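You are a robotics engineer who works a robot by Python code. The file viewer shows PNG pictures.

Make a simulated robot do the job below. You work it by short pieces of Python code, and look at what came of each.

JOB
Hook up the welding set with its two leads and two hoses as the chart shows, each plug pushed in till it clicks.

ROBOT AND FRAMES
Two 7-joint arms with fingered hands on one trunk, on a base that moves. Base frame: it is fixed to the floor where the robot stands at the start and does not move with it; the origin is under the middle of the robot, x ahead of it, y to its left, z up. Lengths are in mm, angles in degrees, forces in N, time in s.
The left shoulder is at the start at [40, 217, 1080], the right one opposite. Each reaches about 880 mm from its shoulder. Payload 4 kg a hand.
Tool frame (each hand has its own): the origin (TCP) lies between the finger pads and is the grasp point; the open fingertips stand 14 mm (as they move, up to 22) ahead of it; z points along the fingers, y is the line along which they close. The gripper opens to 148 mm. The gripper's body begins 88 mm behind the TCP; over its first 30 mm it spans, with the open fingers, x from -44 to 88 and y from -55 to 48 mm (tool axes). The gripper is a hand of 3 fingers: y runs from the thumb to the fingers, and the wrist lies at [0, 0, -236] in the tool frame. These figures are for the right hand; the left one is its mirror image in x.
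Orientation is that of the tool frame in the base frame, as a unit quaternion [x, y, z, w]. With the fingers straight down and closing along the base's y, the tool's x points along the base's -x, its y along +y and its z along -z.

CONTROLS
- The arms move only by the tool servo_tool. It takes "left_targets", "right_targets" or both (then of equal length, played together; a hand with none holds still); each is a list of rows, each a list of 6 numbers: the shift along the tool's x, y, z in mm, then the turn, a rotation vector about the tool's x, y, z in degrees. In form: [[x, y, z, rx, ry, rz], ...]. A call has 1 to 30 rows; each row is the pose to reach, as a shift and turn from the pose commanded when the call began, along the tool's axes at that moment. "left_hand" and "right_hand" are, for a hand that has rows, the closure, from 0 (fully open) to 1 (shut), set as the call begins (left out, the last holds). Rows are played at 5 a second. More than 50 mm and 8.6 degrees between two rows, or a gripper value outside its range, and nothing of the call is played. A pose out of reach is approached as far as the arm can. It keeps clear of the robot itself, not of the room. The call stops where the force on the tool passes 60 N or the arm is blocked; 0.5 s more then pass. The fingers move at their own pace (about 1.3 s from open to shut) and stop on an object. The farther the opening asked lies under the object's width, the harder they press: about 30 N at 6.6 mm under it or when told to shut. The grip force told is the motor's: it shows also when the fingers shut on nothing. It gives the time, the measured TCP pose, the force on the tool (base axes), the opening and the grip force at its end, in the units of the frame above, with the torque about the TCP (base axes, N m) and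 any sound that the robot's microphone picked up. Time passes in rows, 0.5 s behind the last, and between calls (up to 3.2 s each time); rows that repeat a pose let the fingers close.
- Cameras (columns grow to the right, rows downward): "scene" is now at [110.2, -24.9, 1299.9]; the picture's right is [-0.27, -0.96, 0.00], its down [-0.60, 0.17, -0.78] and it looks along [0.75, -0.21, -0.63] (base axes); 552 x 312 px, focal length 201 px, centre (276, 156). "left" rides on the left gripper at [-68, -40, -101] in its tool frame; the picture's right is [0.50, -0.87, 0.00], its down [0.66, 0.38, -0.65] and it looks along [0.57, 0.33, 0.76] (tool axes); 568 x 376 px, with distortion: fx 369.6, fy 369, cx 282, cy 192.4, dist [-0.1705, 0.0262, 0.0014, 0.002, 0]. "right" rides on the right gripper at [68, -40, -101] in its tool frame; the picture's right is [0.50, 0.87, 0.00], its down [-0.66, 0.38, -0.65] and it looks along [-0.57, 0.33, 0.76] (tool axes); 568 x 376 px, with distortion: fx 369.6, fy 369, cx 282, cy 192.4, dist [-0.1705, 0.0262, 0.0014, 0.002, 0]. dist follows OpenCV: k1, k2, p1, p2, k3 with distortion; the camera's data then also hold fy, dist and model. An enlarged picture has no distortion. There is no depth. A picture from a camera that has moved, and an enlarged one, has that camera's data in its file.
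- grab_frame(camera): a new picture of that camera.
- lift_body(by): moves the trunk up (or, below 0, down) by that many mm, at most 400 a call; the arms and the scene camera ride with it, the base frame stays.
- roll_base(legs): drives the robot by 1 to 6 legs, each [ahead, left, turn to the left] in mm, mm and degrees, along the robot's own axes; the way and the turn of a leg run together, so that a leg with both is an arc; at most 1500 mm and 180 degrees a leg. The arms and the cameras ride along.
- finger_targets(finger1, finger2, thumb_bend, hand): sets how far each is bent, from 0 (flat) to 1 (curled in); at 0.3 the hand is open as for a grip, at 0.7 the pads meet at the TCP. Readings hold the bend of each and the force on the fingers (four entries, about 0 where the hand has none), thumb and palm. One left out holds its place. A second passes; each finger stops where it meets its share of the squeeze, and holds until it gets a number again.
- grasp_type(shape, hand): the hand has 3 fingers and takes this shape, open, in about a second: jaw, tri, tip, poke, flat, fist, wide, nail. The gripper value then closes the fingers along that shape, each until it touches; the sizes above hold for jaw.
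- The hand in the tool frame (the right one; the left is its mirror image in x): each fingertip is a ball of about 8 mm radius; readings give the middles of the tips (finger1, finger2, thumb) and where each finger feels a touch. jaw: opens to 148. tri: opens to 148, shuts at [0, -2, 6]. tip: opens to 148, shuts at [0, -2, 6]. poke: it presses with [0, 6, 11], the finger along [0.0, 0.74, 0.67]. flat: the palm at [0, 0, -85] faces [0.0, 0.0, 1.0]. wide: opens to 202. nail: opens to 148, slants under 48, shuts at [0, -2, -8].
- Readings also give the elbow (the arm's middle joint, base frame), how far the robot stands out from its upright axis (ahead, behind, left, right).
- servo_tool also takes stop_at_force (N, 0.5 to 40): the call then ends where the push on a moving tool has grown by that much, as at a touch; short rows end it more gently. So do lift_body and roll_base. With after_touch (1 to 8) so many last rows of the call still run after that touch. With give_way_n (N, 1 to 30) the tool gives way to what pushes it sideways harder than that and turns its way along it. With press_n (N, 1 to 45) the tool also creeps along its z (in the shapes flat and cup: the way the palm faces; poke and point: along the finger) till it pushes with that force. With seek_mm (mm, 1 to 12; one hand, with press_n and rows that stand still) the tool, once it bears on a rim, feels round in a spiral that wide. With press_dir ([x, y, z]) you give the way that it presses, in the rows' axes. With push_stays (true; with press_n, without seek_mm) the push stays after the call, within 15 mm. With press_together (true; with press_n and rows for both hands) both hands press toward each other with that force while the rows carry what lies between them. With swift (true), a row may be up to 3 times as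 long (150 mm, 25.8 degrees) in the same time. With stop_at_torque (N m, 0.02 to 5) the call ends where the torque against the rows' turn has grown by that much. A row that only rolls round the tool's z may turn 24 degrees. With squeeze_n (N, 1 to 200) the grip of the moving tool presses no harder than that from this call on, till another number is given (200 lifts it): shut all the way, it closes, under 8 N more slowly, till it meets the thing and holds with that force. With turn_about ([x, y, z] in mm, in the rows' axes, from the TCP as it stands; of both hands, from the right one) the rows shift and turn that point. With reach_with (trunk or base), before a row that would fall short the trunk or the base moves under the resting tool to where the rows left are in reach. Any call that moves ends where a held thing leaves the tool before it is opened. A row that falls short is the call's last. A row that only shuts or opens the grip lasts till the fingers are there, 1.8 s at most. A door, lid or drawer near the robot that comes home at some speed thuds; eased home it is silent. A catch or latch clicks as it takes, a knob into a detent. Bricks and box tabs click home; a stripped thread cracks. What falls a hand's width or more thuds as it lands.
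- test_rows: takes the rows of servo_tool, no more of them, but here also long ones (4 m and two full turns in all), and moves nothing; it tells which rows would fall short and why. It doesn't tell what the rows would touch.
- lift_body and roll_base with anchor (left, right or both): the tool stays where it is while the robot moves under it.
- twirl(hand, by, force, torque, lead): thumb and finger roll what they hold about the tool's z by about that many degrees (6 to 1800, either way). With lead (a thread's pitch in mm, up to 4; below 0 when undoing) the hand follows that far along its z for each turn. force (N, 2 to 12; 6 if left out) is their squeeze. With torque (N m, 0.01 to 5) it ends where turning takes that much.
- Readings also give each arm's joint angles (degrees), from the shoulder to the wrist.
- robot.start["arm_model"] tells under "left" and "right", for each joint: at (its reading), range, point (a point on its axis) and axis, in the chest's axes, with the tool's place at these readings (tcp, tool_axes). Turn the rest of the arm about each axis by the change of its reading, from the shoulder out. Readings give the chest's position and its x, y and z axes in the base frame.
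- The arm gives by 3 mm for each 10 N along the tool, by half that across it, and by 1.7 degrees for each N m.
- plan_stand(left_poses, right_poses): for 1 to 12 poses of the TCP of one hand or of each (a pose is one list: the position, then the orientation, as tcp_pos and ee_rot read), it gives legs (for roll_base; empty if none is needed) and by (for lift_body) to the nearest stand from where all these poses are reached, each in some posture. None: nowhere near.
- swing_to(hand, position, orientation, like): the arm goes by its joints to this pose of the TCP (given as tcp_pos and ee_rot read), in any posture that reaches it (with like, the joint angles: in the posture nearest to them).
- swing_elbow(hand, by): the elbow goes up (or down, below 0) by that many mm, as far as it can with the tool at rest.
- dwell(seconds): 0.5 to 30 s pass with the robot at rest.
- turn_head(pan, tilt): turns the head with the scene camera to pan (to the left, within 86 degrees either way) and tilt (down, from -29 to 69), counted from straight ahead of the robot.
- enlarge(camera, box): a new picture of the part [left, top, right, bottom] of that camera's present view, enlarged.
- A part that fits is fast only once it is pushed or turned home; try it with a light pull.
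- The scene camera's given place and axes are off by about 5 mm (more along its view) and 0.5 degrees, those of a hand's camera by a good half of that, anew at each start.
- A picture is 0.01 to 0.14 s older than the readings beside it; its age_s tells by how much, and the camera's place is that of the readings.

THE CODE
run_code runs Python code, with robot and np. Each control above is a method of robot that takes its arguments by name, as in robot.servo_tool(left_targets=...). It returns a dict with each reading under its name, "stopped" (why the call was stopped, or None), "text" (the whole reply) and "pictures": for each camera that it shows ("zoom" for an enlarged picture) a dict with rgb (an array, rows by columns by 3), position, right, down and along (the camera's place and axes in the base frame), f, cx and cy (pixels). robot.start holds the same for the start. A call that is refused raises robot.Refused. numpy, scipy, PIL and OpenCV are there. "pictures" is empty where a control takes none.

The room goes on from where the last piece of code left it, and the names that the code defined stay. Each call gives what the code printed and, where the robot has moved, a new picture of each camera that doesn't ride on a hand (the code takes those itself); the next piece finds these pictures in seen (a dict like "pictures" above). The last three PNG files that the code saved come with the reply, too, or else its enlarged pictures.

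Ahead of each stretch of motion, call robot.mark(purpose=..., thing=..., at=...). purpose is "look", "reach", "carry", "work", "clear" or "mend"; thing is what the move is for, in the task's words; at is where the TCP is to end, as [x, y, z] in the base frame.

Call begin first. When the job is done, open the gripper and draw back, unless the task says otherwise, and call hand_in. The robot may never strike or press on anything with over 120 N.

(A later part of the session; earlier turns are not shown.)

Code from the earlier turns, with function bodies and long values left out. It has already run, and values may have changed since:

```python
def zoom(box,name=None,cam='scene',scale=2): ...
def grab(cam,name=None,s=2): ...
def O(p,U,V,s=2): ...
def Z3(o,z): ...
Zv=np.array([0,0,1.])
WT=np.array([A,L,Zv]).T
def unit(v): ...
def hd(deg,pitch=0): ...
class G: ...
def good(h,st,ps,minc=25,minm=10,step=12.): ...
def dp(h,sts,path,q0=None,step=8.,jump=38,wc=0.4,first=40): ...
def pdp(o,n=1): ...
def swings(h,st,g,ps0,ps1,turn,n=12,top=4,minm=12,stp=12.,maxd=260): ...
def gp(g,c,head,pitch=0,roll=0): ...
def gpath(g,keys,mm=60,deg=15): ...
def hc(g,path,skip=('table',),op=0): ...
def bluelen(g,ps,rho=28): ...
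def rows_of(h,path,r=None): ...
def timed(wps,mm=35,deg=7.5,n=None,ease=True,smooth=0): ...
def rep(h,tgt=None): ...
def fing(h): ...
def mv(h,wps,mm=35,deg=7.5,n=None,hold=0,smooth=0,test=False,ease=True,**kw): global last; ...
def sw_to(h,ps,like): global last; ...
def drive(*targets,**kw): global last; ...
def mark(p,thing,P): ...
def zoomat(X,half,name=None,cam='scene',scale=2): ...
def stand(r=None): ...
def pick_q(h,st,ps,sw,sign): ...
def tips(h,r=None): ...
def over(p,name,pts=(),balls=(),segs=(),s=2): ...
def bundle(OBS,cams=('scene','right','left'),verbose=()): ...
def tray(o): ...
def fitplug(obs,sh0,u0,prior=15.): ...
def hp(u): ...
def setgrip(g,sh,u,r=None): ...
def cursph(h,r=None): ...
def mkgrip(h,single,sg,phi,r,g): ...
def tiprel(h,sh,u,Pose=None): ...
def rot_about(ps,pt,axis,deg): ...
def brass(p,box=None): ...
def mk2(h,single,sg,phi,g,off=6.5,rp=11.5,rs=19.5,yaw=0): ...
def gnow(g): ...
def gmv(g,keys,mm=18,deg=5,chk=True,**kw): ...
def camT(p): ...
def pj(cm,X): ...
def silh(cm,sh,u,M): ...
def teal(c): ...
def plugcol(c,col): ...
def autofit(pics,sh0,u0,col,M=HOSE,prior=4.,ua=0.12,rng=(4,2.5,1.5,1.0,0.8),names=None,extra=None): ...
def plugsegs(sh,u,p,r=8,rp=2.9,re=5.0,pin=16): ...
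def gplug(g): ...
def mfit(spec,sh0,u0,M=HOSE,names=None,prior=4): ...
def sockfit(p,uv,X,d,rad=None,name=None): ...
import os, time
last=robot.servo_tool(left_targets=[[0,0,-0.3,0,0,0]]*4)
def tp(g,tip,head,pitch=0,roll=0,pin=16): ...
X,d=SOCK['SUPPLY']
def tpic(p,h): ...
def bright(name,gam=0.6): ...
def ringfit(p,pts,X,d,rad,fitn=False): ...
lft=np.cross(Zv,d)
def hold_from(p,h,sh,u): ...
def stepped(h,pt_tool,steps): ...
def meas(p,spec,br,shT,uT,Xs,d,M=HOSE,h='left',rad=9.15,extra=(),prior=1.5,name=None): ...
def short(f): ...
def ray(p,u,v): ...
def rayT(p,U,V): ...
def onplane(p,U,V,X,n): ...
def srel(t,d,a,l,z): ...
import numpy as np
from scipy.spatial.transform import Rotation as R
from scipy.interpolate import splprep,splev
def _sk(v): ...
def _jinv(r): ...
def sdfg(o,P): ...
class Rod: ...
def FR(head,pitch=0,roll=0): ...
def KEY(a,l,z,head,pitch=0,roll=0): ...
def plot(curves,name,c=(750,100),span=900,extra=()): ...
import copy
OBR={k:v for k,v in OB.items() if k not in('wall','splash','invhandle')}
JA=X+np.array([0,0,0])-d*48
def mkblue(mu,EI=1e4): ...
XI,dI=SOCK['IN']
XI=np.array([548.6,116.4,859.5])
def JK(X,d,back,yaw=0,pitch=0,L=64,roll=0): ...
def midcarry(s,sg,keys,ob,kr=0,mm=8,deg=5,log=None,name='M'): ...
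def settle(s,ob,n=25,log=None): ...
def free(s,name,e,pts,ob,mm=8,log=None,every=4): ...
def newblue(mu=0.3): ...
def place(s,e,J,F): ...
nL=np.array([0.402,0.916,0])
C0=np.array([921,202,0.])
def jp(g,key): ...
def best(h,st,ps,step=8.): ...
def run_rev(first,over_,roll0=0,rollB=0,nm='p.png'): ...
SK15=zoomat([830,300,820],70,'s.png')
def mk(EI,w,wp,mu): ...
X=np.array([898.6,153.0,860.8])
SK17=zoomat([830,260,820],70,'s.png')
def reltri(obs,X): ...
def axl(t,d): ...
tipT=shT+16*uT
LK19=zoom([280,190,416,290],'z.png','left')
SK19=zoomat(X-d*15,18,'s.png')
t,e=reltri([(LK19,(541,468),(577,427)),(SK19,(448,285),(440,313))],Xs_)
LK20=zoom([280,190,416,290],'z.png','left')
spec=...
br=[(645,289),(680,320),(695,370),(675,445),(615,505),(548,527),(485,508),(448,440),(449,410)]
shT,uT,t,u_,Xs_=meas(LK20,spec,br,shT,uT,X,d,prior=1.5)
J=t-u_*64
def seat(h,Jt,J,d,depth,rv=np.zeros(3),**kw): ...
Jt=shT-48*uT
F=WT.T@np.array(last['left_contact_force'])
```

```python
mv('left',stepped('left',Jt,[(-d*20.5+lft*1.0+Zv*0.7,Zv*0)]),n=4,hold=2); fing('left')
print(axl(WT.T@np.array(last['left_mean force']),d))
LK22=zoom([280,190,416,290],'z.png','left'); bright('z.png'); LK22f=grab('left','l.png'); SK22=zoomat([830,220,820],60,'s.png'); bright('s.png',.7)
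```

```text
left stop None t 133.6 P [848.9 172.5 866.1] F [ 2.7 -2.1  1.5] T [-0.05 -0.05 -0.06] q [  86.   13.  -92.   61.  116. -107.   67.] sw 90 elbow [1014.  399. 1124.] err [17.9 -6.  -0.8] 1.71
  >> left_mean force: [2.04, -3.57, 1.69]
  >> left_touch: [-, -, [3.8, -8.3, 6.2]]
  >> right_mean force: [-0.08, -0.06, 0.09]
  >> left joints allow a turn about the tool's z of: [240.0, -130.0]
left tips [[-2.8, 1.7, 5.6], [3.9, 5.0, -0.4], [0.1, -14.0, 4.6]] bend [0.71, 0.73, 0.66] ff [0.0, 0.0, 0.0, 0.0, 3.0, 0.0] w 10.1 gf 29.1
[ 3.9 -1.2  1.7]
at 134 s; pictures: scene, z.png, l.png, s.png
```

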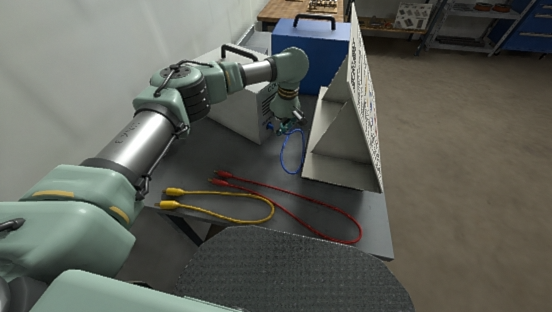

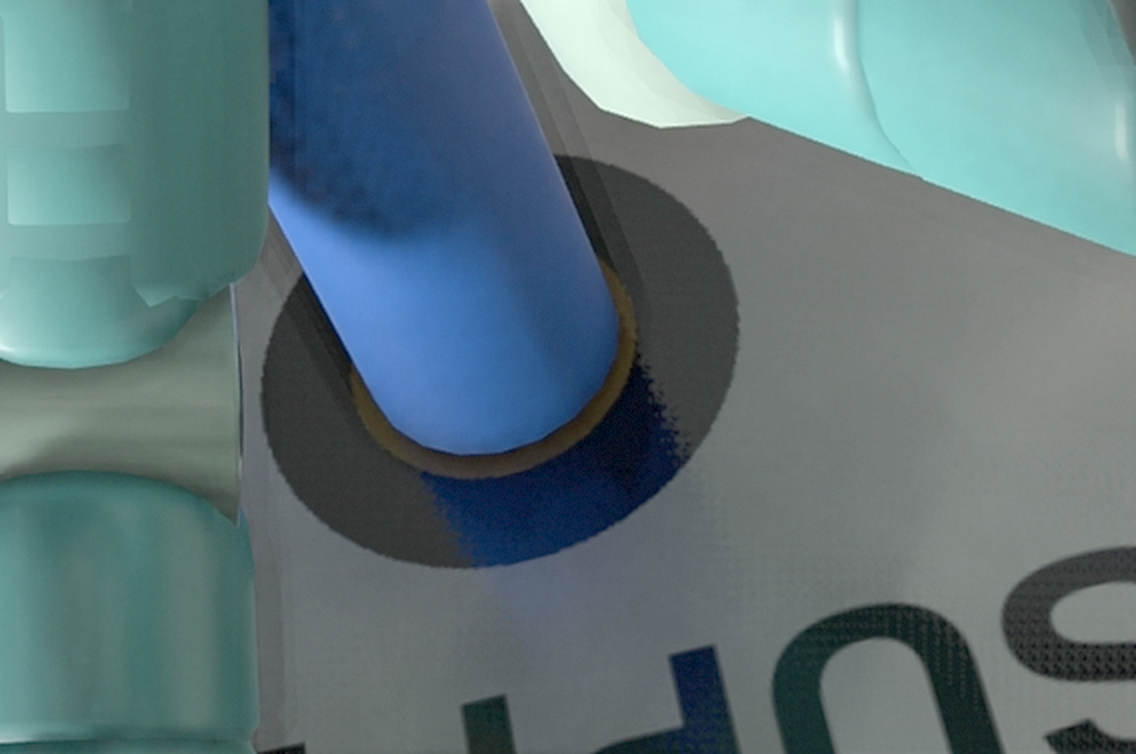

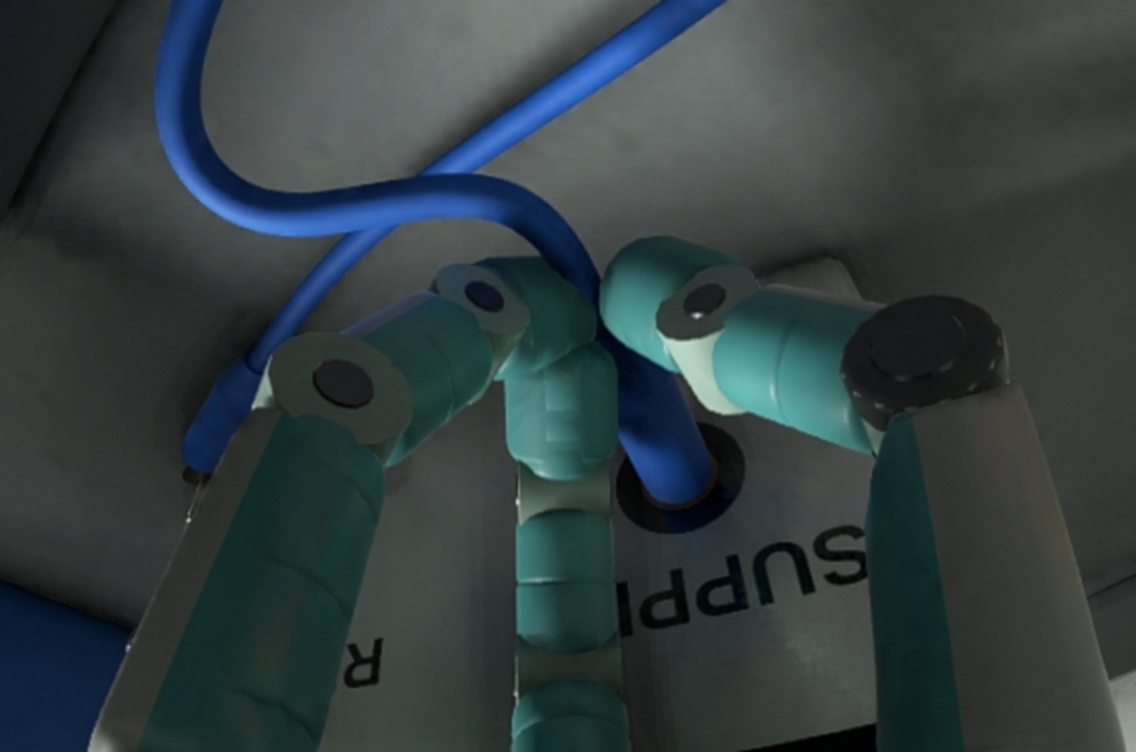

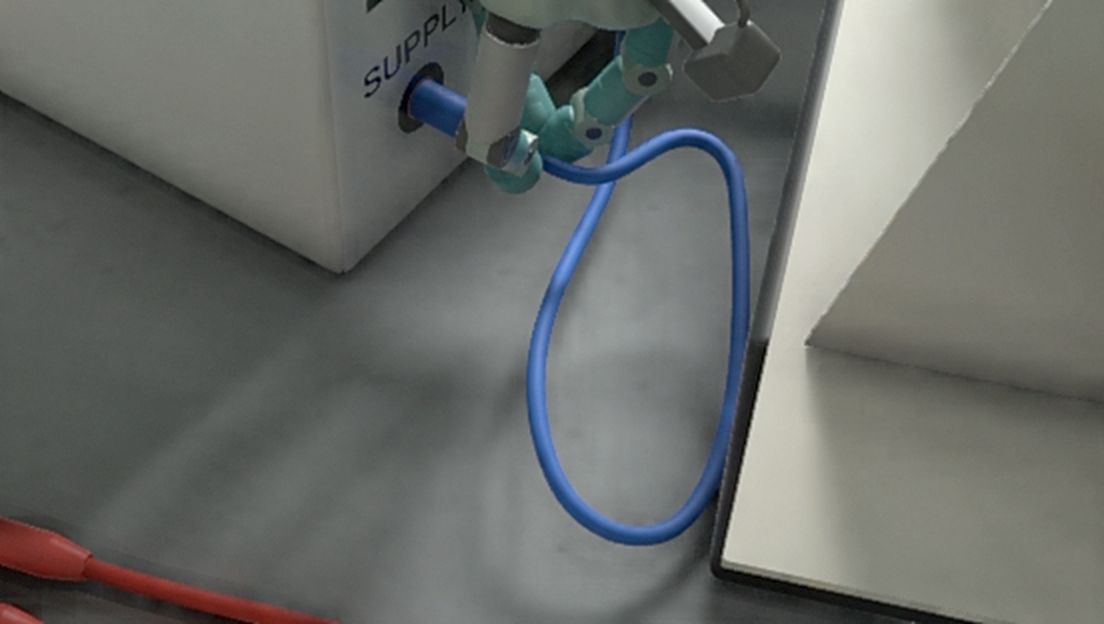

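```python
src=open('rod.py').read()
src=src.replace("E=.5*s.k@(r**2).sum(1)+s.sw@X[:,2]","rn=np.linalg.norm(r,axis=1)+1e-12; ty=s.My/s.k; ke=s.k*np.minimum(1,ty/rn*(1-s.hard)+s.hard); E=np.where(rn<ty,.5*s.k*rn**2,(1-s.hard)*s.My*(rn-ty/2)+s.hard*.5*s.k*rn**2).sum()+s.sw@X[:,2]; s.rlast=r")
src=src.replace("g[k]+=s.k[i-1]*B[i-1].T@r[i-1]; H[k,k]+=s.k[i-1]*B[i-1].T@B[i-1]","g[k]+=ke[i-1]*B[i-1].T@r[i-1]; H[k,k]+=ke[i-1]*B[i-1].T@B[i-1]")
src=src.replace("s.hold={};","s.My=1e9; s.hard=0.0; s.hold={};")
src=src.replace("s.ev(s.p0,s.R,X0); s.N=","s.ev(s.p0,s.R,X0); r=s.rlast; rn=np.linalg.norm(r,axis=1)+1e-12; fl=np.maximum(0,1-s.My/s.k/rn)*(1-s.hard); s.R0=s.R0@R.from_rotvec(r*fl[:,None]).as_matrix(); s.N=")
open('rod.py','w').write(src); exec(src)
print('B junction',Z3(O(LK22f,252,368),810),'tip',Z3(O(LK22f,188,477),809))
t0=time.time(); cal={}
for par in ((8000,5e-4,0.12,1.8,95),):
    b=mk(*par[:4]); b.My=par[4]; b.hard=0.3; b.step(OBR,60); b.skip={'cooler':[0]}; lg=[]
    b.carry('A',0,[KEY(838,198,826,318),KEY(838,197,858,319),KEY(846,188,860,322),KEY(843,178,860,336),KEY(*JA,336.3)],OBR,mm=3,deg=2); [b.step(OBR,40) for i in range(10)]; s1=b.pts()
    b.carry('A',0,[KEY(835,182,860,333),KEY(826,205,860,312),KEY(828,238,852,298),KEY(828,242,832,301)],OBR,mm=2,deg=2,log=lg); s2=b.pts()
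    b.carry('A',0,[KEY(828,215,856,308),KEY(834,189,861,322)],OBR,mm=3,deg=2,log=lg); s3=b.pts()
    b.carry('A',0,[KEY(846,188,861,324),KEY(843,178,860,336),KEY(*JA,336.3)],OBR,mm=3,deg=2,log=lg); cal[par]=(b,s1,s2,s3,b.pts())
over(SK15,'z.png',segs=[list(v[2]) for v in cal.values()]); over(SK17,'z2.png',segs=[list(v[3]) for v in cal.values()]); over(SK22,'s.png',segs=[list(v[4]) for v in cal.values()]); print(time.time()-t0)
```

```text
B junction [824.1  63.7 810. ] tip [831.4  -3.1 809. ]
J [835. 182. 860.] dir (333.0, 0.0) F [ 2.6 -3.5  0.8] M(roll,pitch,yaw) [ 1. 13. 24.] max 64 4.8 contacts ['cooler', 'table', 'torch'] self 0
J [826. 205. 860.] dir (312.0, 0.0) F [ 5.8 -3.8  0.9] M(roll,pitch,yaw) [-0. 26. 62.] max 102 7.4 contacts ['table', 'torch'] self 0
J [828. 238. 852.] dir (298.0, 0.0) F [ 2.2 -2.2  0.6] M(roll,pitch,yaw) [-13.  23.  79.] max 88 6.9 contacts ['table', 'torch'] self 0
J [828. 242. 832.] dir (301.0, 0.0) F [ 2.1 -2.   0.7] M(roll,pitch,yaw) [-34.  53.  67.] max 93 3.1 contacts ['table', 'torch'] self 0
J [828. 215. 856.] dir (308.0, 0.0) F [ 0.3  0.5 -0.5] M(roll,pitch,yaw) [ 21. -14. -48.] max 81 2.8 contacts ['table', 'torch'] self 0
J [834. 189. 861.] dir (322.0, 0.0) F [ 0.4  0.4 -0.4] M(roll,pitch,yaw) [ 18. -12. -52.] max 70 0.9 contacts ['cooler', 'table', 'torch'] self 0
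J [846. 188. 861.] dir (324.0, 0.0) F [ 0.1  0.3 -0.4] M(roll,pitch,yaw) [ 15. -10. -38.] max 59 0.8 contacts ['cooler', 'table', 'torch'] self 0
J [843. 178. 860.] dir (336.0, 0.0) F [ 0.2  0.5 -0.4] M(roll,pitch,yaw) [ 20. -13. -54.] max 59 0.7 contacts ['cooler', 'table', 'torch'] self 0
J [854. 173. 860.] dir (336.3, 0.0) F [ 0.1  0.2 -0.4] M(roll,pitch,yaw) [ 15. -10. -34.] max 61 0.7 contacts ['table', 'torch'] self 0
30.70554780960083
at 134 s; pictures: z.png, z2.png, s.png
```

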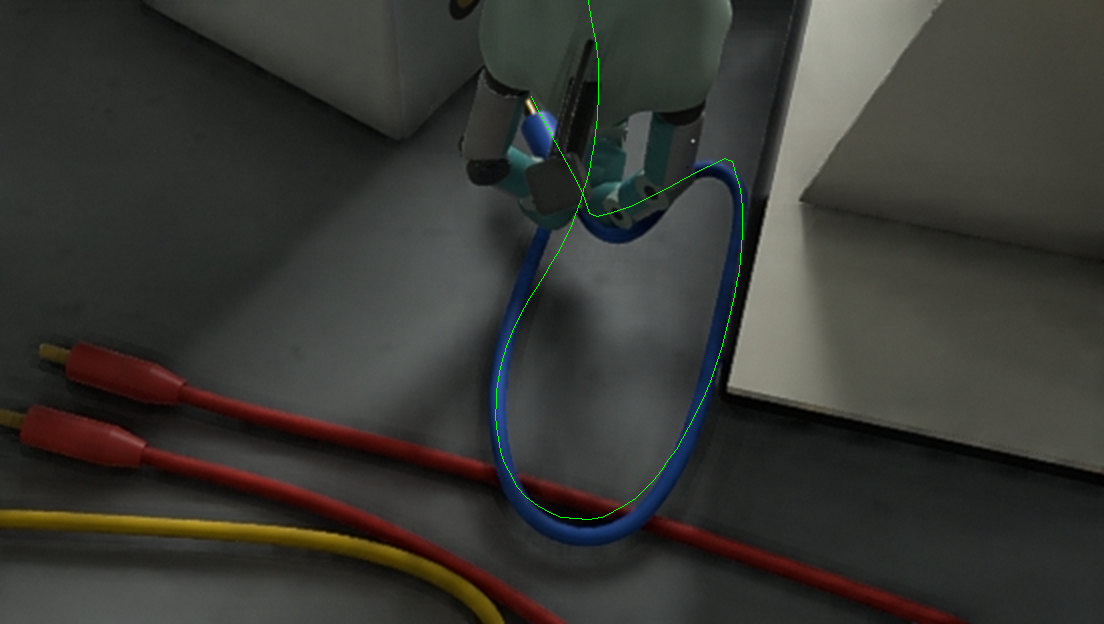

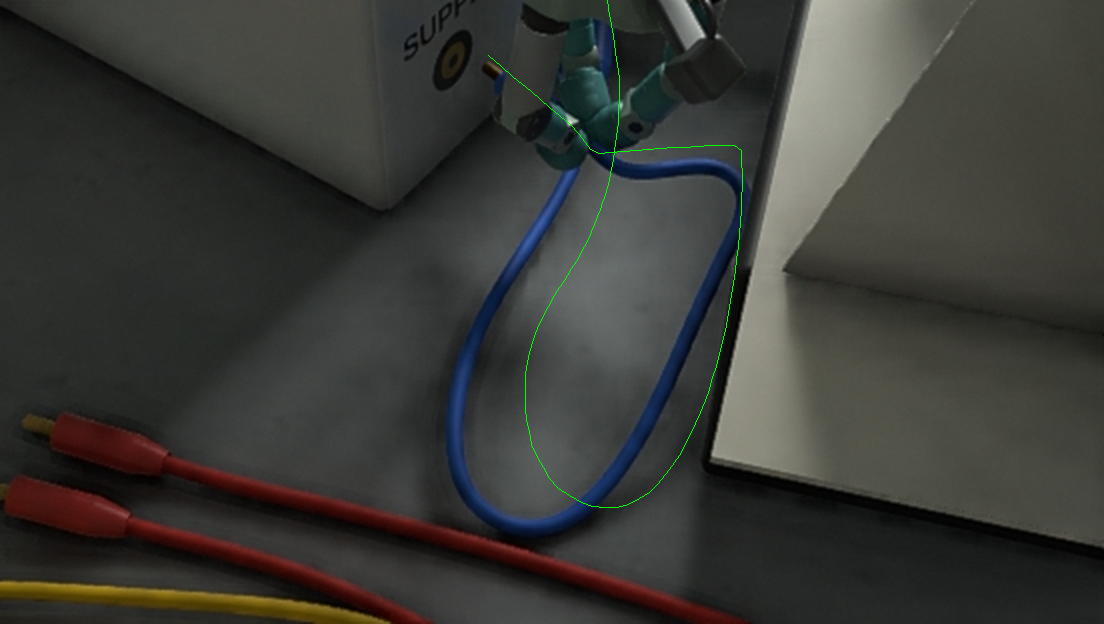

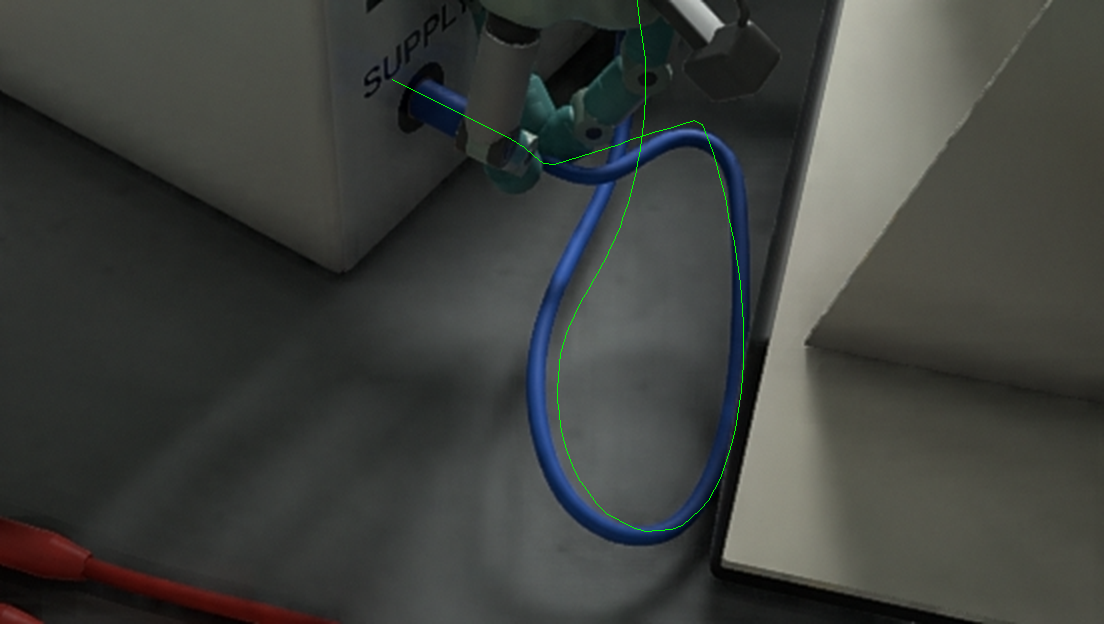

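```python
src=open('rod.py').read()
src=src.replace("s.rlast=r","s.rlast=r; rh=R.from_matrix(np.swapaxes(s.R00,1,2)@np.swapaxes(Rs[:-1],1,2)@Rs[1:]).as_rotvec(); E+=.5*s.kh*s.k@(rh**2).sum(1)")
src=src.replace("g[k]+=ke[i-1]*B[i-1].T@r[i-1]; H[k,k]+=ke[i-1]*B[i-1].T@B[i-1]","g[k]+=ke[i-1]*B[i-1].T@r[i-1]+s.kh*s.k[i-1]*Rs[i]@rh[i-1]; H[k,k]+=ke[i-1]*B[i-1].T@B[i-1]+s.kh*s.k[i-1]*np.eye(3)")
src=src.replace("s.My=1e9;","s.R00=s.R0.copy(); s.kh=0.0; s.My=1e9;")
open('rod.py','w').write(src); exec(src)
def mkp(mu=1.8):
    b=mk(7000,5e-4,0.12,mu); b.My=60; b.kh=0.17; return b
t0=time.time(); b=mkp(); b.step(OBR,60); b.skip={'cooler':[0]}; lg=[]
b.carry('A',0,[KEY(838,198,826,318),KEY(838,197,858,319),KEY(846,188,860,322),KEY(843,178,860,336),KEY(*JA,336.3)],OBR,mm=3,deg=2); [b.step(OBR,40) for i in range(10)]
b.carry('A',0,[KEY(835,182,860,333),KEY(826,205,860,312),KEY(828,238,852,298),KEY(828,242,832,301)],OBR,mm=2,deg=2,log=lg); s2=b.pts()
b.carry('A',0,[KEY(828,215,856,308),KEY(834,189,861,322)],OBR,mm=3,deg=2,log=lg); s3=b.pts()
b.carry('A',0,[KEY(846,188,861,324),KEY(843,178,860,336),KEY(*JA,336.3)],OBR,mm=3,deg=2,log=lg); b.grip('A',0,*KEY(*JA,336.3),kr=20000); settle(b,OBR,5); blue=b
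over(SK15,'z.png',segs=[list(s2)]); over(SK22,'s.png',segs=[list(b.pts())]); print(time.time()-t0)
```

```text
J [835. 182. 860.] dir (333.0, 0.0) F [ 2.1 -3.1  0.7] M(roll,pitch,yaw) [-1.  6. 14.] max 61 3.8 contacts ['cooler', 'table', 'torch'] self 0
J [826. 205. 860.] dir (312.0, 0.0) F [ 5.2 -4.4  1.4] M(roll,pitch,yaw) [-2. 50. 83.] max 97 7.0 contacts ['table', 'torch'] self 0
J [828. 238. 852.] dir (298.0, 0.0) F [ 4.3 -2.8  1.1] M(roll,pitch,yaw) [-20.  51. 103.] max 117 6.9 contacts ['table', 'torch'] self 0
J [828. 242. 832.] dir (301.0, 0.0) F [ 4.2 -2.5  0.7] M(roll,pitch,yaw) [-46.  81.  92.] max 131 5.3 contacts ['table', 'torch'] self 0
J [828. 215. 856.] dir (308.0, 0.0) F [ 2.6 -0.8 -0.1] M(roll,pitch,yaw) [ 14.  -2. -20.] max 118 5.0 contacts ['table', 'torch'] self 0
J [834. 189. 861.] dir (322.0, 0.0) F [ 0.2  0.3 -0.4] M(roll,pitch,yaw) [ 10.  -7. -31.] max 37 2.0 contacts ['cooler', 'table', 'torch'] self 0
J [846. 188. 861.] dir (324.0, 0.0) F [ 0.1  0.2 -0.3] M(roll,pitch,yaw) [  7.  -4. -16.] max 37 0.6 contacts ['cooler', 'table'] self 0
J [843. 178. 860.] dir (336.0, 0.0) F [ 0.1  0.4 -0.4] M(roll,pitch,yaw) [ 11.  -8. -37.] max 40 0.5 contacts ['cooler', 'table', 'torch'] self 0
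J [854. 173. 860.] dir (336.3, 0.0) F [ 0.   0.2 -0.3] M(roll,pitch,yaw) [  9.  -5. -20.] max 39 0.5 contacts ['cooler', 'table'] self 0
settled: ends [(array([854., 173., 860.]), (336.2, 0.0)), (array([825.,  91., 810.]), (285.3, -0.3))] {'A': (array([ 0. ,  0.2, -0.3]), array([  6.,  -8., -20.]))} ['cooler', 'table', 'torch'] 0
31.72853112220764
at 134 s; pictures: z.png, s.png
```

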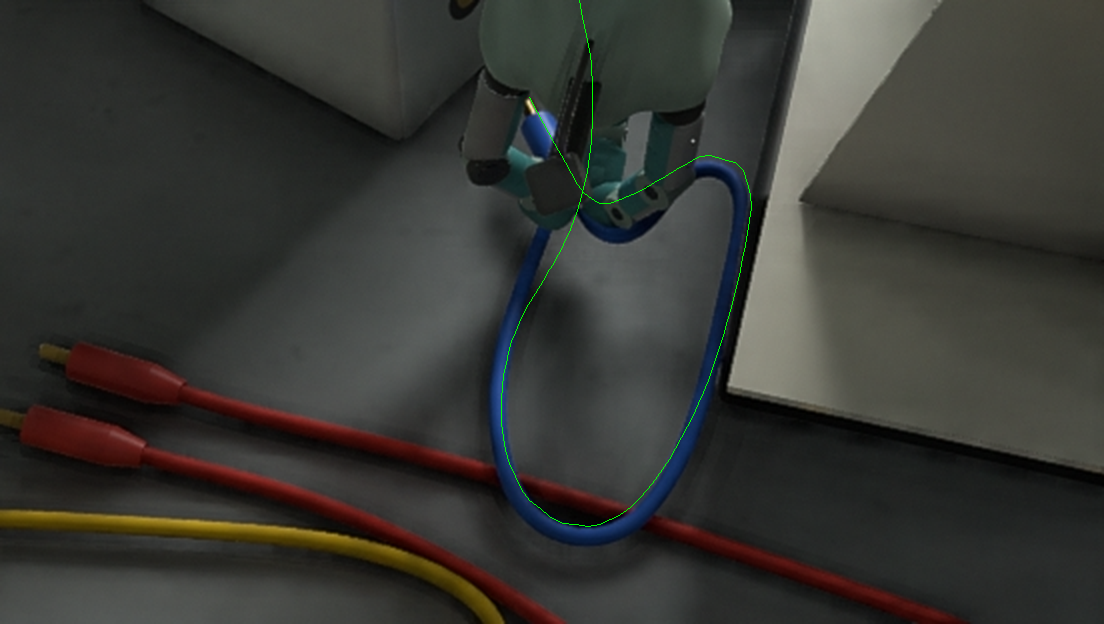

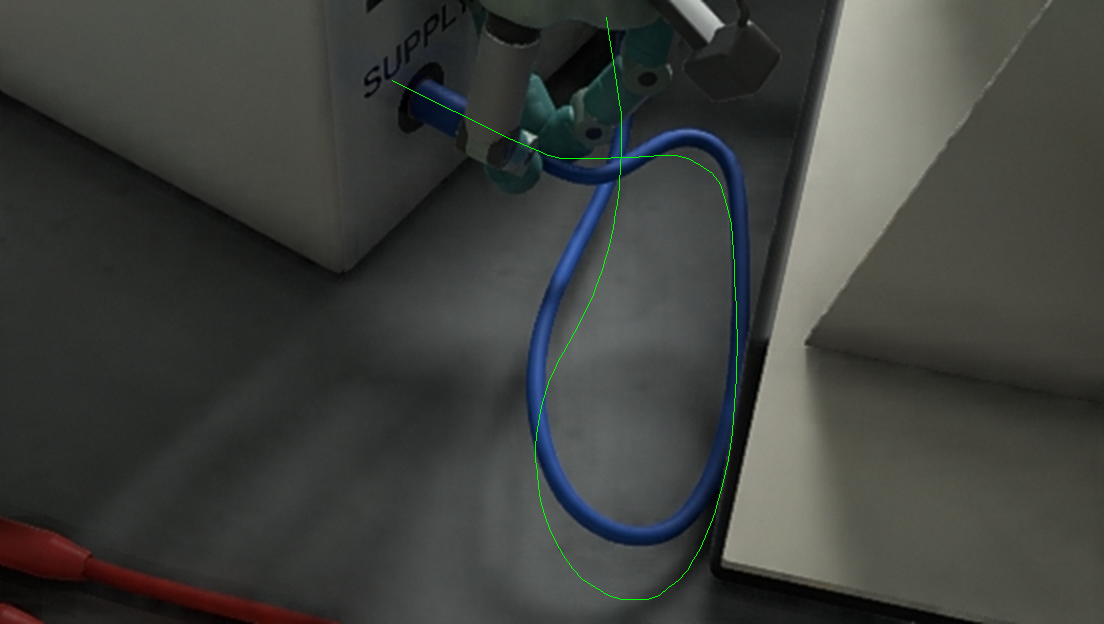

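```python
def mkp(mu=1.6):
    b=mk(7500,5e-4,0.12,mu); b.My=78; b.kh=0.09; return b
# start from the measured shape
pA=[(854.6,173,860)]+[Z3(O(SK22,*q),z) for q,z in [((585,176),859),((630,162),857),((690,135),854),((728,160),851),((740,230),846),((738,350),838),((722,460),830),((685,525),825),((635,537),822),((575,510),819),((540,430),816),((542,330),813),((580,240),811),((615,150),810)]]+[(822,100,810),(824,64,810)]
pA=np.array(pA); print(pA.round(0),np.linalg.norm(np.diff(pA,axis=0),axis=1).sum())
def reshape(s,pts,u0,u1,frac=0.9):
    "put the rod on a measured curve (parallel-transport frames) and make that nearly its plastic rest"
    tck,_=splprep(np.array(pts).T,s=20,w=np.r_[8,np.ones(len(pts)-2),8]); D=np.array(splev(np.linspace(0,1,800),tck)).T; S=np.r_[0,np.cumsum(np.linalg.norm(np.diff(D,axis=0),axis=1))]; t=np.linspace(0,S[-1],s.n-1)
    N=np.stack([np.interp(t,S,D[:,k]) for k in range(3)],1); T=np.vstack([-unit(u0),[unit(e) for e in np.diff(N,axis=0)],unit(u1)]); h_,p_=hp(T[0]); Rs=[FR(h_,p_)]
    for a,b_ in zip(T[:-1],T[1:]): c=np.cross(a,b_); Rs.append(R.from_rotvec(c/(np.linalg.norm(c)+1e-12)*np.arccos(np.clip(a@b_,-1,1))).as_matrix()@Rs[-1])
    s.R=np.array(Rs); s.p0=N[0]-T[0]*s.lp; rel=np.swapaxes(s.R[:-1],1,2)@s.R[1:]; rh=R.from_matrix(np.swapaxes(s.R00,1,2)@rel).as_rotvec(); s.R0=rel@R.from_rotvec(rh*s.kh).as_matrix(); s.N={}; print('curve',round(S[-1]),'rod',round(s.Lc))
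t0=time.time(); b=mkp(); b.skip={'cooler':[0]}; reshape(b,pA,d,hd(276)); b.grip('A',0,*KEY(854.6,173,860,336.3),kr=20000); lg=[b.pts()]; settle(b,OBR,5,lg); blue=copy.deepcopy(b)
sg=int(np.linalg.norm(b.nodes()[18:]-[843,245,812],axis=1).argmin())+18; P0=b.nodes()[sg]; print(sg,P0,b.len[sg:-1].sum())
midcarry(b,sg,[(P0+[10,70,12],Zv*0),(P0+[35,160,18],Zv*0),(P0+[50,235,15],Zv*0)],OBR,kr=600,log=lg,mm=8)
del b.hold['M']; settle(b,OBR,25,lg); b_lay=copy.deepcopy(b); plot(lg,'p.png',c=(830,260),span=600); print(time.time()-t0)
```

```text
[[855. 173. 860.]
 [827. 185. 859.]
 [812. 171. 857.]
 [791. 148. 854.]
 [775. 156. 851.]
 [766. 188. 846.]
 [759. 241. 838.]
 [759. 286. 830.]
 [768. 313. 825.]
 [784. 319. 822.]
 [807. 310. 819.]
 [826. 275. 816.]
 [835. 225. 813.]
 [829. 172. 811.]
 [824. 116. 810.]
 [822. 100. 810.]
 [824.  64. 810.]] 556.5731306275682
curve 562 rod 551
settled: ends [(array([855., 173., 860.]), (336.3, 0.0)), (array([825.,  63., 809.]), (276.0, 2.5))] {'A': (array([-0. ,  0. , -0.3]), array([-3., -7., -0.]))} ['table'] 0
24 [833.349 240.685 805.925] 178.31262456983663
[843.349 310.685 817.925] tan (279.8, -2.6) F [ 0.  -1.3 -0. ] M [ -4. -17.  59.] 62 1.4 B [845. 133. 810.] (277.2, -0.8) ['table'] 0
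[868.349 400.685 823.925] tan (283.6, -3.5) F [-0.1 -2.1 -0.1] M [ -2. -35.  96.] 102 2.1 B [881. 223. 812.] (280.7, -2.6) ['table'] 0
[883.349 475.685 820.925] tan (285.8, -3.7) F [-0.3 -3.1  0.1] M [ -4. -47. 115.] 124 3.2 B [902. 299. 811.] (283.0, -1.3) ['table'] 0
settled: ends [(array([855., 173., 860.]), (336.3, 0.0)), (array([912., 244., 809.]), (305.4, 3.3))] {'A': (array([-0. ,  0.2, -0.3]), array([-8., -8., 11.]))} ['cooler', 'table'] 0
12.173138618469238
at 134 s; pictures: p.png
```

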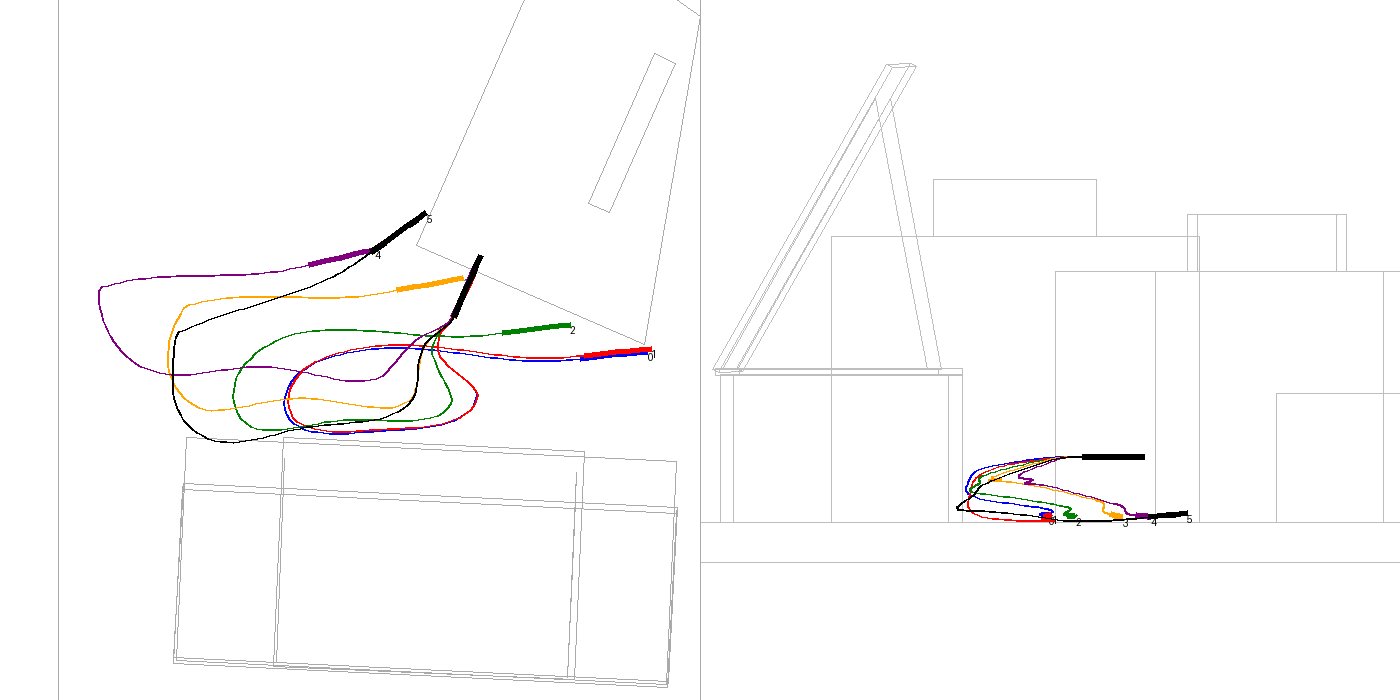

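```python
t0=time.time(); outs=[]
for end,yw in (((45,215),30),((70,205),45)):
    b=copy.deepcopy(blue); lg=[]
    midcarry(b,sg,[(P0+[8,80,12],Zv*0),(P0+[25,170,18],Zv*8),(P0+[*end,15],Zv*yw)],OBR,kr=600,log=lg,mm=8)
    del b.hold['M']; settle(b,OBR,25,lg); outs.append(b); print('from wall',(b.plug(1)[0]-C0)@nL); plot(lg,'p%d.png'%len(outs),c=(870,300),span=550)
print(time.time()-t0)
```

```text
[841.349 320.685 817.925] tan (281.9, -2.4) F [ 0.4 -1.8 -0.1] M [  0. -32.  75.] 82 1.9 B [848. 143. 810.] (278.4, -0.8) ['table', 'torch'] 0
[858.349 410.685 823.925] tan (291.3, -3.2) F [-0.1 -2.1 -0. ] M [ -2. -35.  91.] 97 2.2 B [889. 236. 812.] (285.2, -2.8) ['cooler', 'table'] 0
[878.349 455.685 820.925] tan (319.4, -2.5) F [-0.3 -2.4  0. ] M [  5. -28.  72.] 90 2.4 B [984. 313. 811.] (310.9, -1.8) ['table'] 0
settled: ends [(array([855., 173., 860.]), (336.3, 0.0)), (array([960., 213., 809.]), (315.5, 3.2))] {'A': (array([ 0. ,  0.1, -0.3]), array([-10.,  -9.,  11.]))} ['cooler', 'table'] 0
from wall 25.517698884623023
[841.349 320.685 817.925] tan (281.9, -2.4) F [ 0.4 -1.8 -0.1] M [  0. -32.  75.] 82 1.9 B [848. 143. 810.] (278.4, -0.8) ['table', 'torch'] 0
[858.349 410.685 823.925] tan (291.3, -3.2) F [-0.1 -2.1 -0. ] M [ -2. -35.  91.] 97 2.2 B [889. 236. 812.] (285.2, -2.8) ['cooler', 'table'] 0
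[903.349 445.685 820.925] tan (330.1, -1.9) F [-0.6 -1.9 -0. ] M [ 9. -4. 32.] 85 2.1 B [1034.  325.  811.] (321.9, -2.1) ['table'] 0
settled: ends [(array([855., 173., 860.]), (336.3, 0.0)), (array([982., 226., 809.]), (322.2, 3.1))] {'A': (array([ 0.1,  0.1, -0.3]), array([-10., -10.,  11.]))} ['table'] 0
from wall 46.18432153860175
23.3940749168396
at 134 s; pictures: p1.png, p2.png
```

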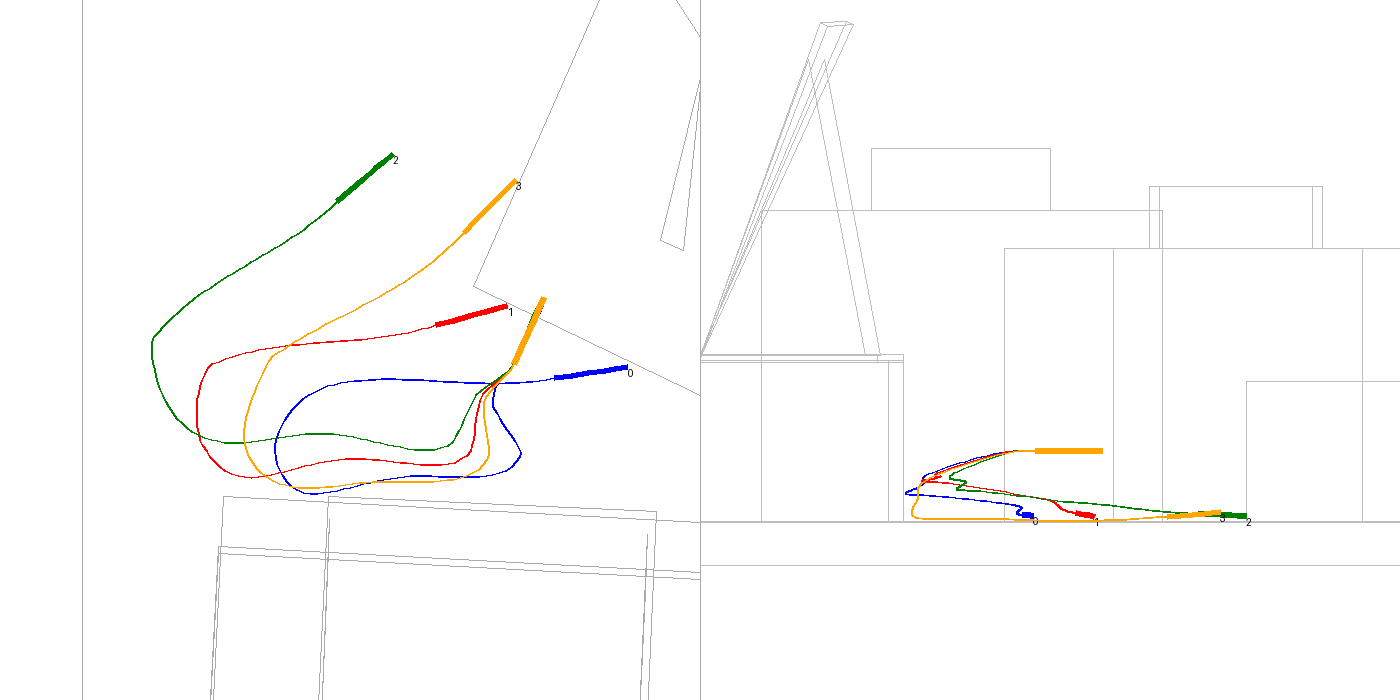

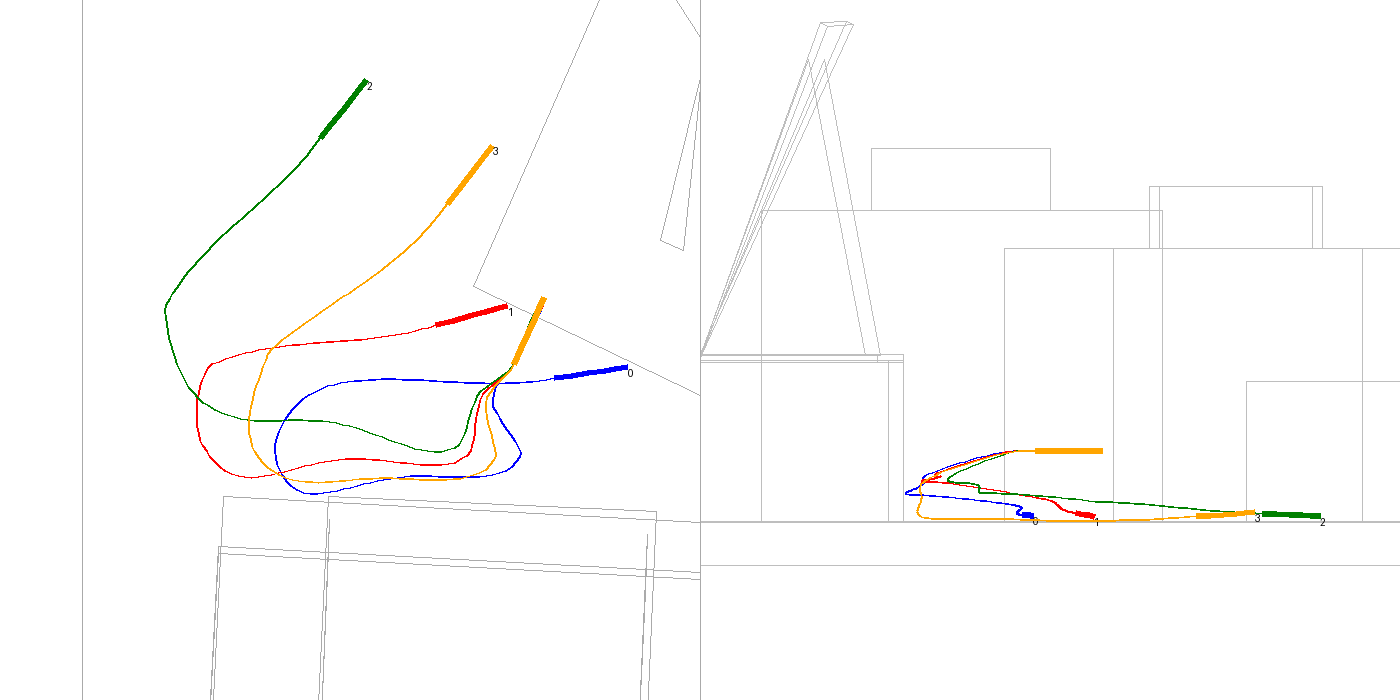

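```python
t0=time.time(); b=copy.deepcopy(blue); lg=[]
midcarry(b,sg,[(P0+[8,80,12],Zv*0),(P0+[25,175,30],Zv*10),(P0+[85,195,35],Zv*62),(P0+[25,135,5],Zv*(-12))],OBR,kr=600,log=lg,mm=8)
del b.hold['M']; settle(b,OBR,15,lg); b_lay=copy.deepcopy(b); print('from wall',(b.plug(1)[0]-C0)@nL)
h0=hp(b.plug(1)[1])[0]; J0=b.plug(1)[0]
b.carry('B',1,[KEY(J0[0],J0[1],900,h0,10),KEY(960,230,1120,h0,25),KEY(900,170,1270,h0+20,30)],OBR,mm=12,deg=7,log=lg); b_hi=copy.deepcopy(b)
plot(lg,'p.png',c=(870,300),span=650); print(time.time()-t0)
```

```text
[841.349 320.685 817.925] tan (281.9, -2.4) F [ 0.4 -1.8 -0.1] M [  0. -32.  75.] 82 1.9 B [848. 143. 810.] (278.4, -0.8) ['table', 'torch'] 0
[858.349 415.685 835.925] tan (293.2, -3.4) F [-0.1 -2.1 -0.2] M [  2. -32.  92.] 97 2.2 B [891. 242. 816.] (285.5, -7.3) ['cooler', 'table'] 0
[918.349 435.685 840.925] tan (344.3, -2.1) F [-0.8 -1.3 -0.3] M [17. 29. -6.] 82 2.1 B [1077.  359.  817.] (340.6, -9.7) ['table'] 0
[858.349 375.685 810.925] tan (331.2, -0.3) F [ 0.1  0.2 -0.2] M [  9.  21. -27.] 35 1.3 B [1012.  287.  810.] (342.3, 0.5) ['table', 'torch'] 0
settled: ends [(array([855., 173., 860.]), (336.3, 0.0)), (array([966., 206., 809.]), (319.2, 2.9))] {'A': (array([ 0. ,  0.1, -0.3]), array([ -9., -10.,  10.]))} ['cooler', 'table'] 0
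from wall 21.673534929775375
J [966. 206. 900.] dir (319.2, 10.0) F [-0.1 -0.  -0.4] M(roll,pitch,yaw) [ -9. -15.  -9.] max 20 0.4 contacts ['cooler'] self 0
J [ 960.  230. 1120.] dir (319.2, 25.0) F [-0.2 -0.  -1. ] M(roll,pitch,yaw) [  2. -57.  13.] max 58 1.0 contacts [] self 0
J [ 900.  170. 1270.] dir (339.2, 30.0) F [-0.1  0.2 -1.6] M(roll,pitch,yaw) [ 10. -84.  -4.] max 85 1.6 contacts [] self 0
27.166772603988647
at 134 s; pictures: p.png
```

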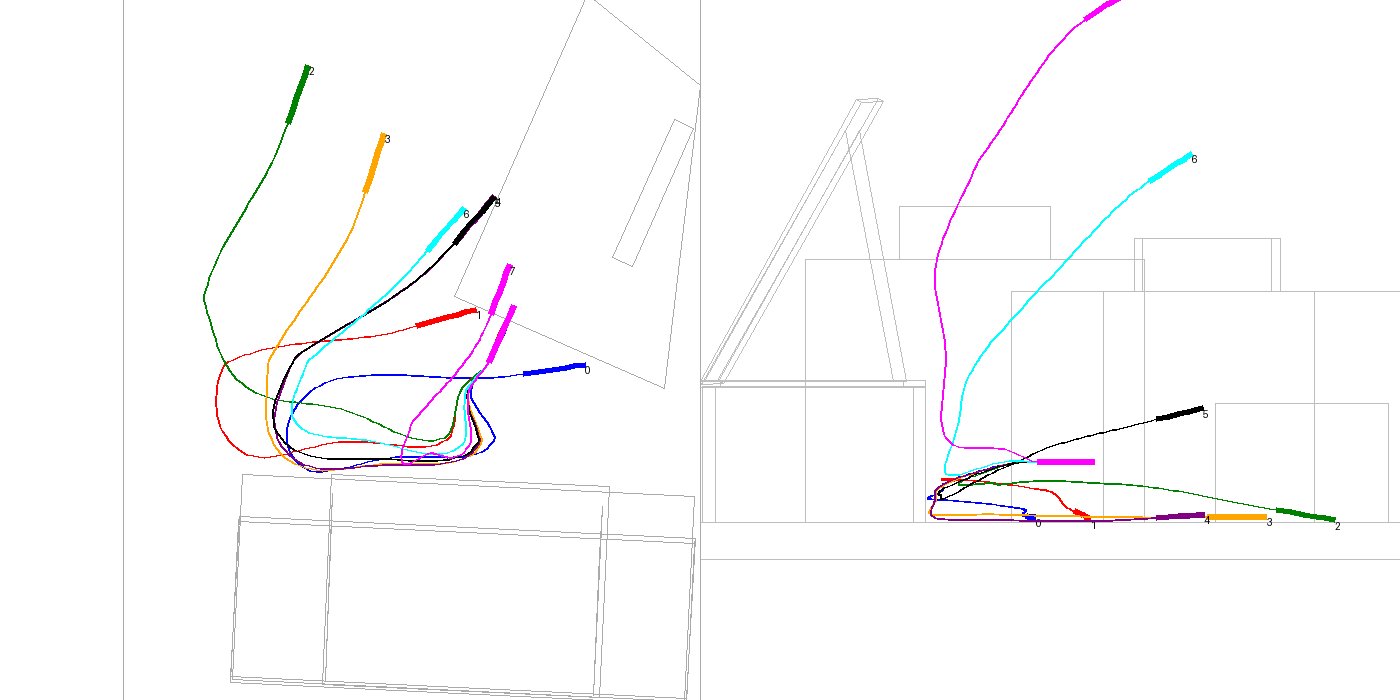

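```python
t0=time.time(); res={}
for nm,keys in dict(a=[KEY(890,60,1250,60,30),KEY(870,-70,1150,90,25),KEY(850,-95,1030,100,15),KEY(790,-90,920,100,5),KEY(680,-85,890,100),KEY(560,-80,880,100),KEY(485,-40,870,80),JK(XI,dI,6,15)],
                    b=[KEY(920,40,1230,30,30),KEY(930,-110,1100,40,25),KEY(900,-100,950,45,10),KEY(800,-90,880,50,0),KEY(680,-85,870,70),KEY(560,-80,870,100),KEY(485,-40,870,80),JK(XI,dI,6,15)]).items():
    b=copy.deepcopy(b_hi); lg=[]; print(nm); b.carry('B',1,keys,OBR,log=lg,mm=14,deg=8); plot(lg,'p%s.png'%nm,c=(720,50),span=650); res[nm]=b
print(time.time()-t0)
```

```text
a
J [ 890.   60. 1250.] dir (60.0, 30.0) F [-0.2  0.6 -1. ] M(roll,pitch,yaw) [  5. -86. -50.] max 100 1.6 contacts [] self 0
J [ 870.  -70. 1150.] dir (90.0, 25.0) F [-0.1  0.7 -0.3] M(roll,pitch,yaw) [  4. -95. -39.] max 105 1.1 contacts ['chartbase'] self 0
J [ 850.  -95. 1030.] dir (100.0, 15.0) F [0.6 0.2 0.5] M(roll,pitch,yaw) [ 21. -61. -18.] max 95 0.8 contacts ['chartbase'] self 0
J [790. -90. 920.] dir (100.0, 5.0) F [ 1.1 -0.2  0.3] M(roll,pitch,yaw) [ 10. -40.  13.] max 58 1.1 contacts ['chartbase'] self 0
J [680. -85. 890.] dir (100.0, 0.0) F [ 1.2 -0.4  0.2] M(roll,pitch,yaw) [-12. -43. -11.] max 46 1.3 contacts ['chartbase'] self 0
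J [560. -80. 880.] dir (100.0, 0.0) F [4.  1.4 1. ] M(roll,pitch,yaw) [ 32.  -0. -48.] max 63 4.3 contacts ['chartbase'] self 3
J [485. -40. 870.] dir (80.0, 0.0) F [10.9  0.9  3.3] M(roll,pitch,yaw) [ 53.  16. -10.] max 78 11.5 contacts ['chartbase'] self 1
J [480. 103. 860.] dir (12.3, 0.0) F [ 22.4 -15.1   8.6] M(roll,pitch,yaw) [-14.  68. 201.] max 226 33.4 contacts ['chartbase', 'torch'] self 0
b
J [ 920.   40. 1230.] dir (30.0, 30.0) F [-0.2  0.7 -1. ] M(roll,pitch,yaw) [  9. -68. -64.] max 94 1.5 contacts [] self 0
J [ 930. -110. 1100.] dir (40.0, 25.0) F [-0.2  0.9 -0.4] M(roll,pitch,yaw) [ 25. -53. -86.] max 104 1.2 contacts [] self 0
J [ 900. -100.  950.] dir (45.0, 10.0) F [0.8 0.  0.1] M(roll,pitch,yaw) [ 57.   2. -72.] max 104 0.9 contacts ['ribR', 'torch'] self 0
J [800. -90. 880.] dir (50.0, 0.0) F [ 1.1 -0.4 -0.4] M(roll,pitch,yaw) [ 65.  16. -56.] max 89 1.3 contacts ['ribR', 'torch'] self 0
J [680. -85. 870.] dir (70.0, 0.0) F [ 0.9 -0.1 -0.3] M(roll,pitch,yaw) [ 51.  19. -76.] max 93 1.3 contacts ['torch'] self 0
J [560. -80. 870.] dir (100.0, 0.0) F [ 1.6  0.5 -0.2] M(roll,pitch,yaw) [ 67.  33. -85.] max 114 1.7 contacts ['chartbase', 'torch'] self 0
J [485. -40. 870.] dir (80.0, 0.0) F [7.2 1.  1.9] M(roll,pitch,yaw) [139.  71. -56.] max 166 7.6 contacts ['chartbase', 'ribR', 'torch'] self 0
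J [480. 103. 860.] dir (12.3, 0.0) F [10.1 -6.4  3.2] M(roll,pitch,yaw) [ 66. 126.  36.] max 232 23.2 contacts ['chartbase', 'ribR', 'torch'] self 0
80.96635746955872
at 134 s; pictures: pa.png, pb.png
```

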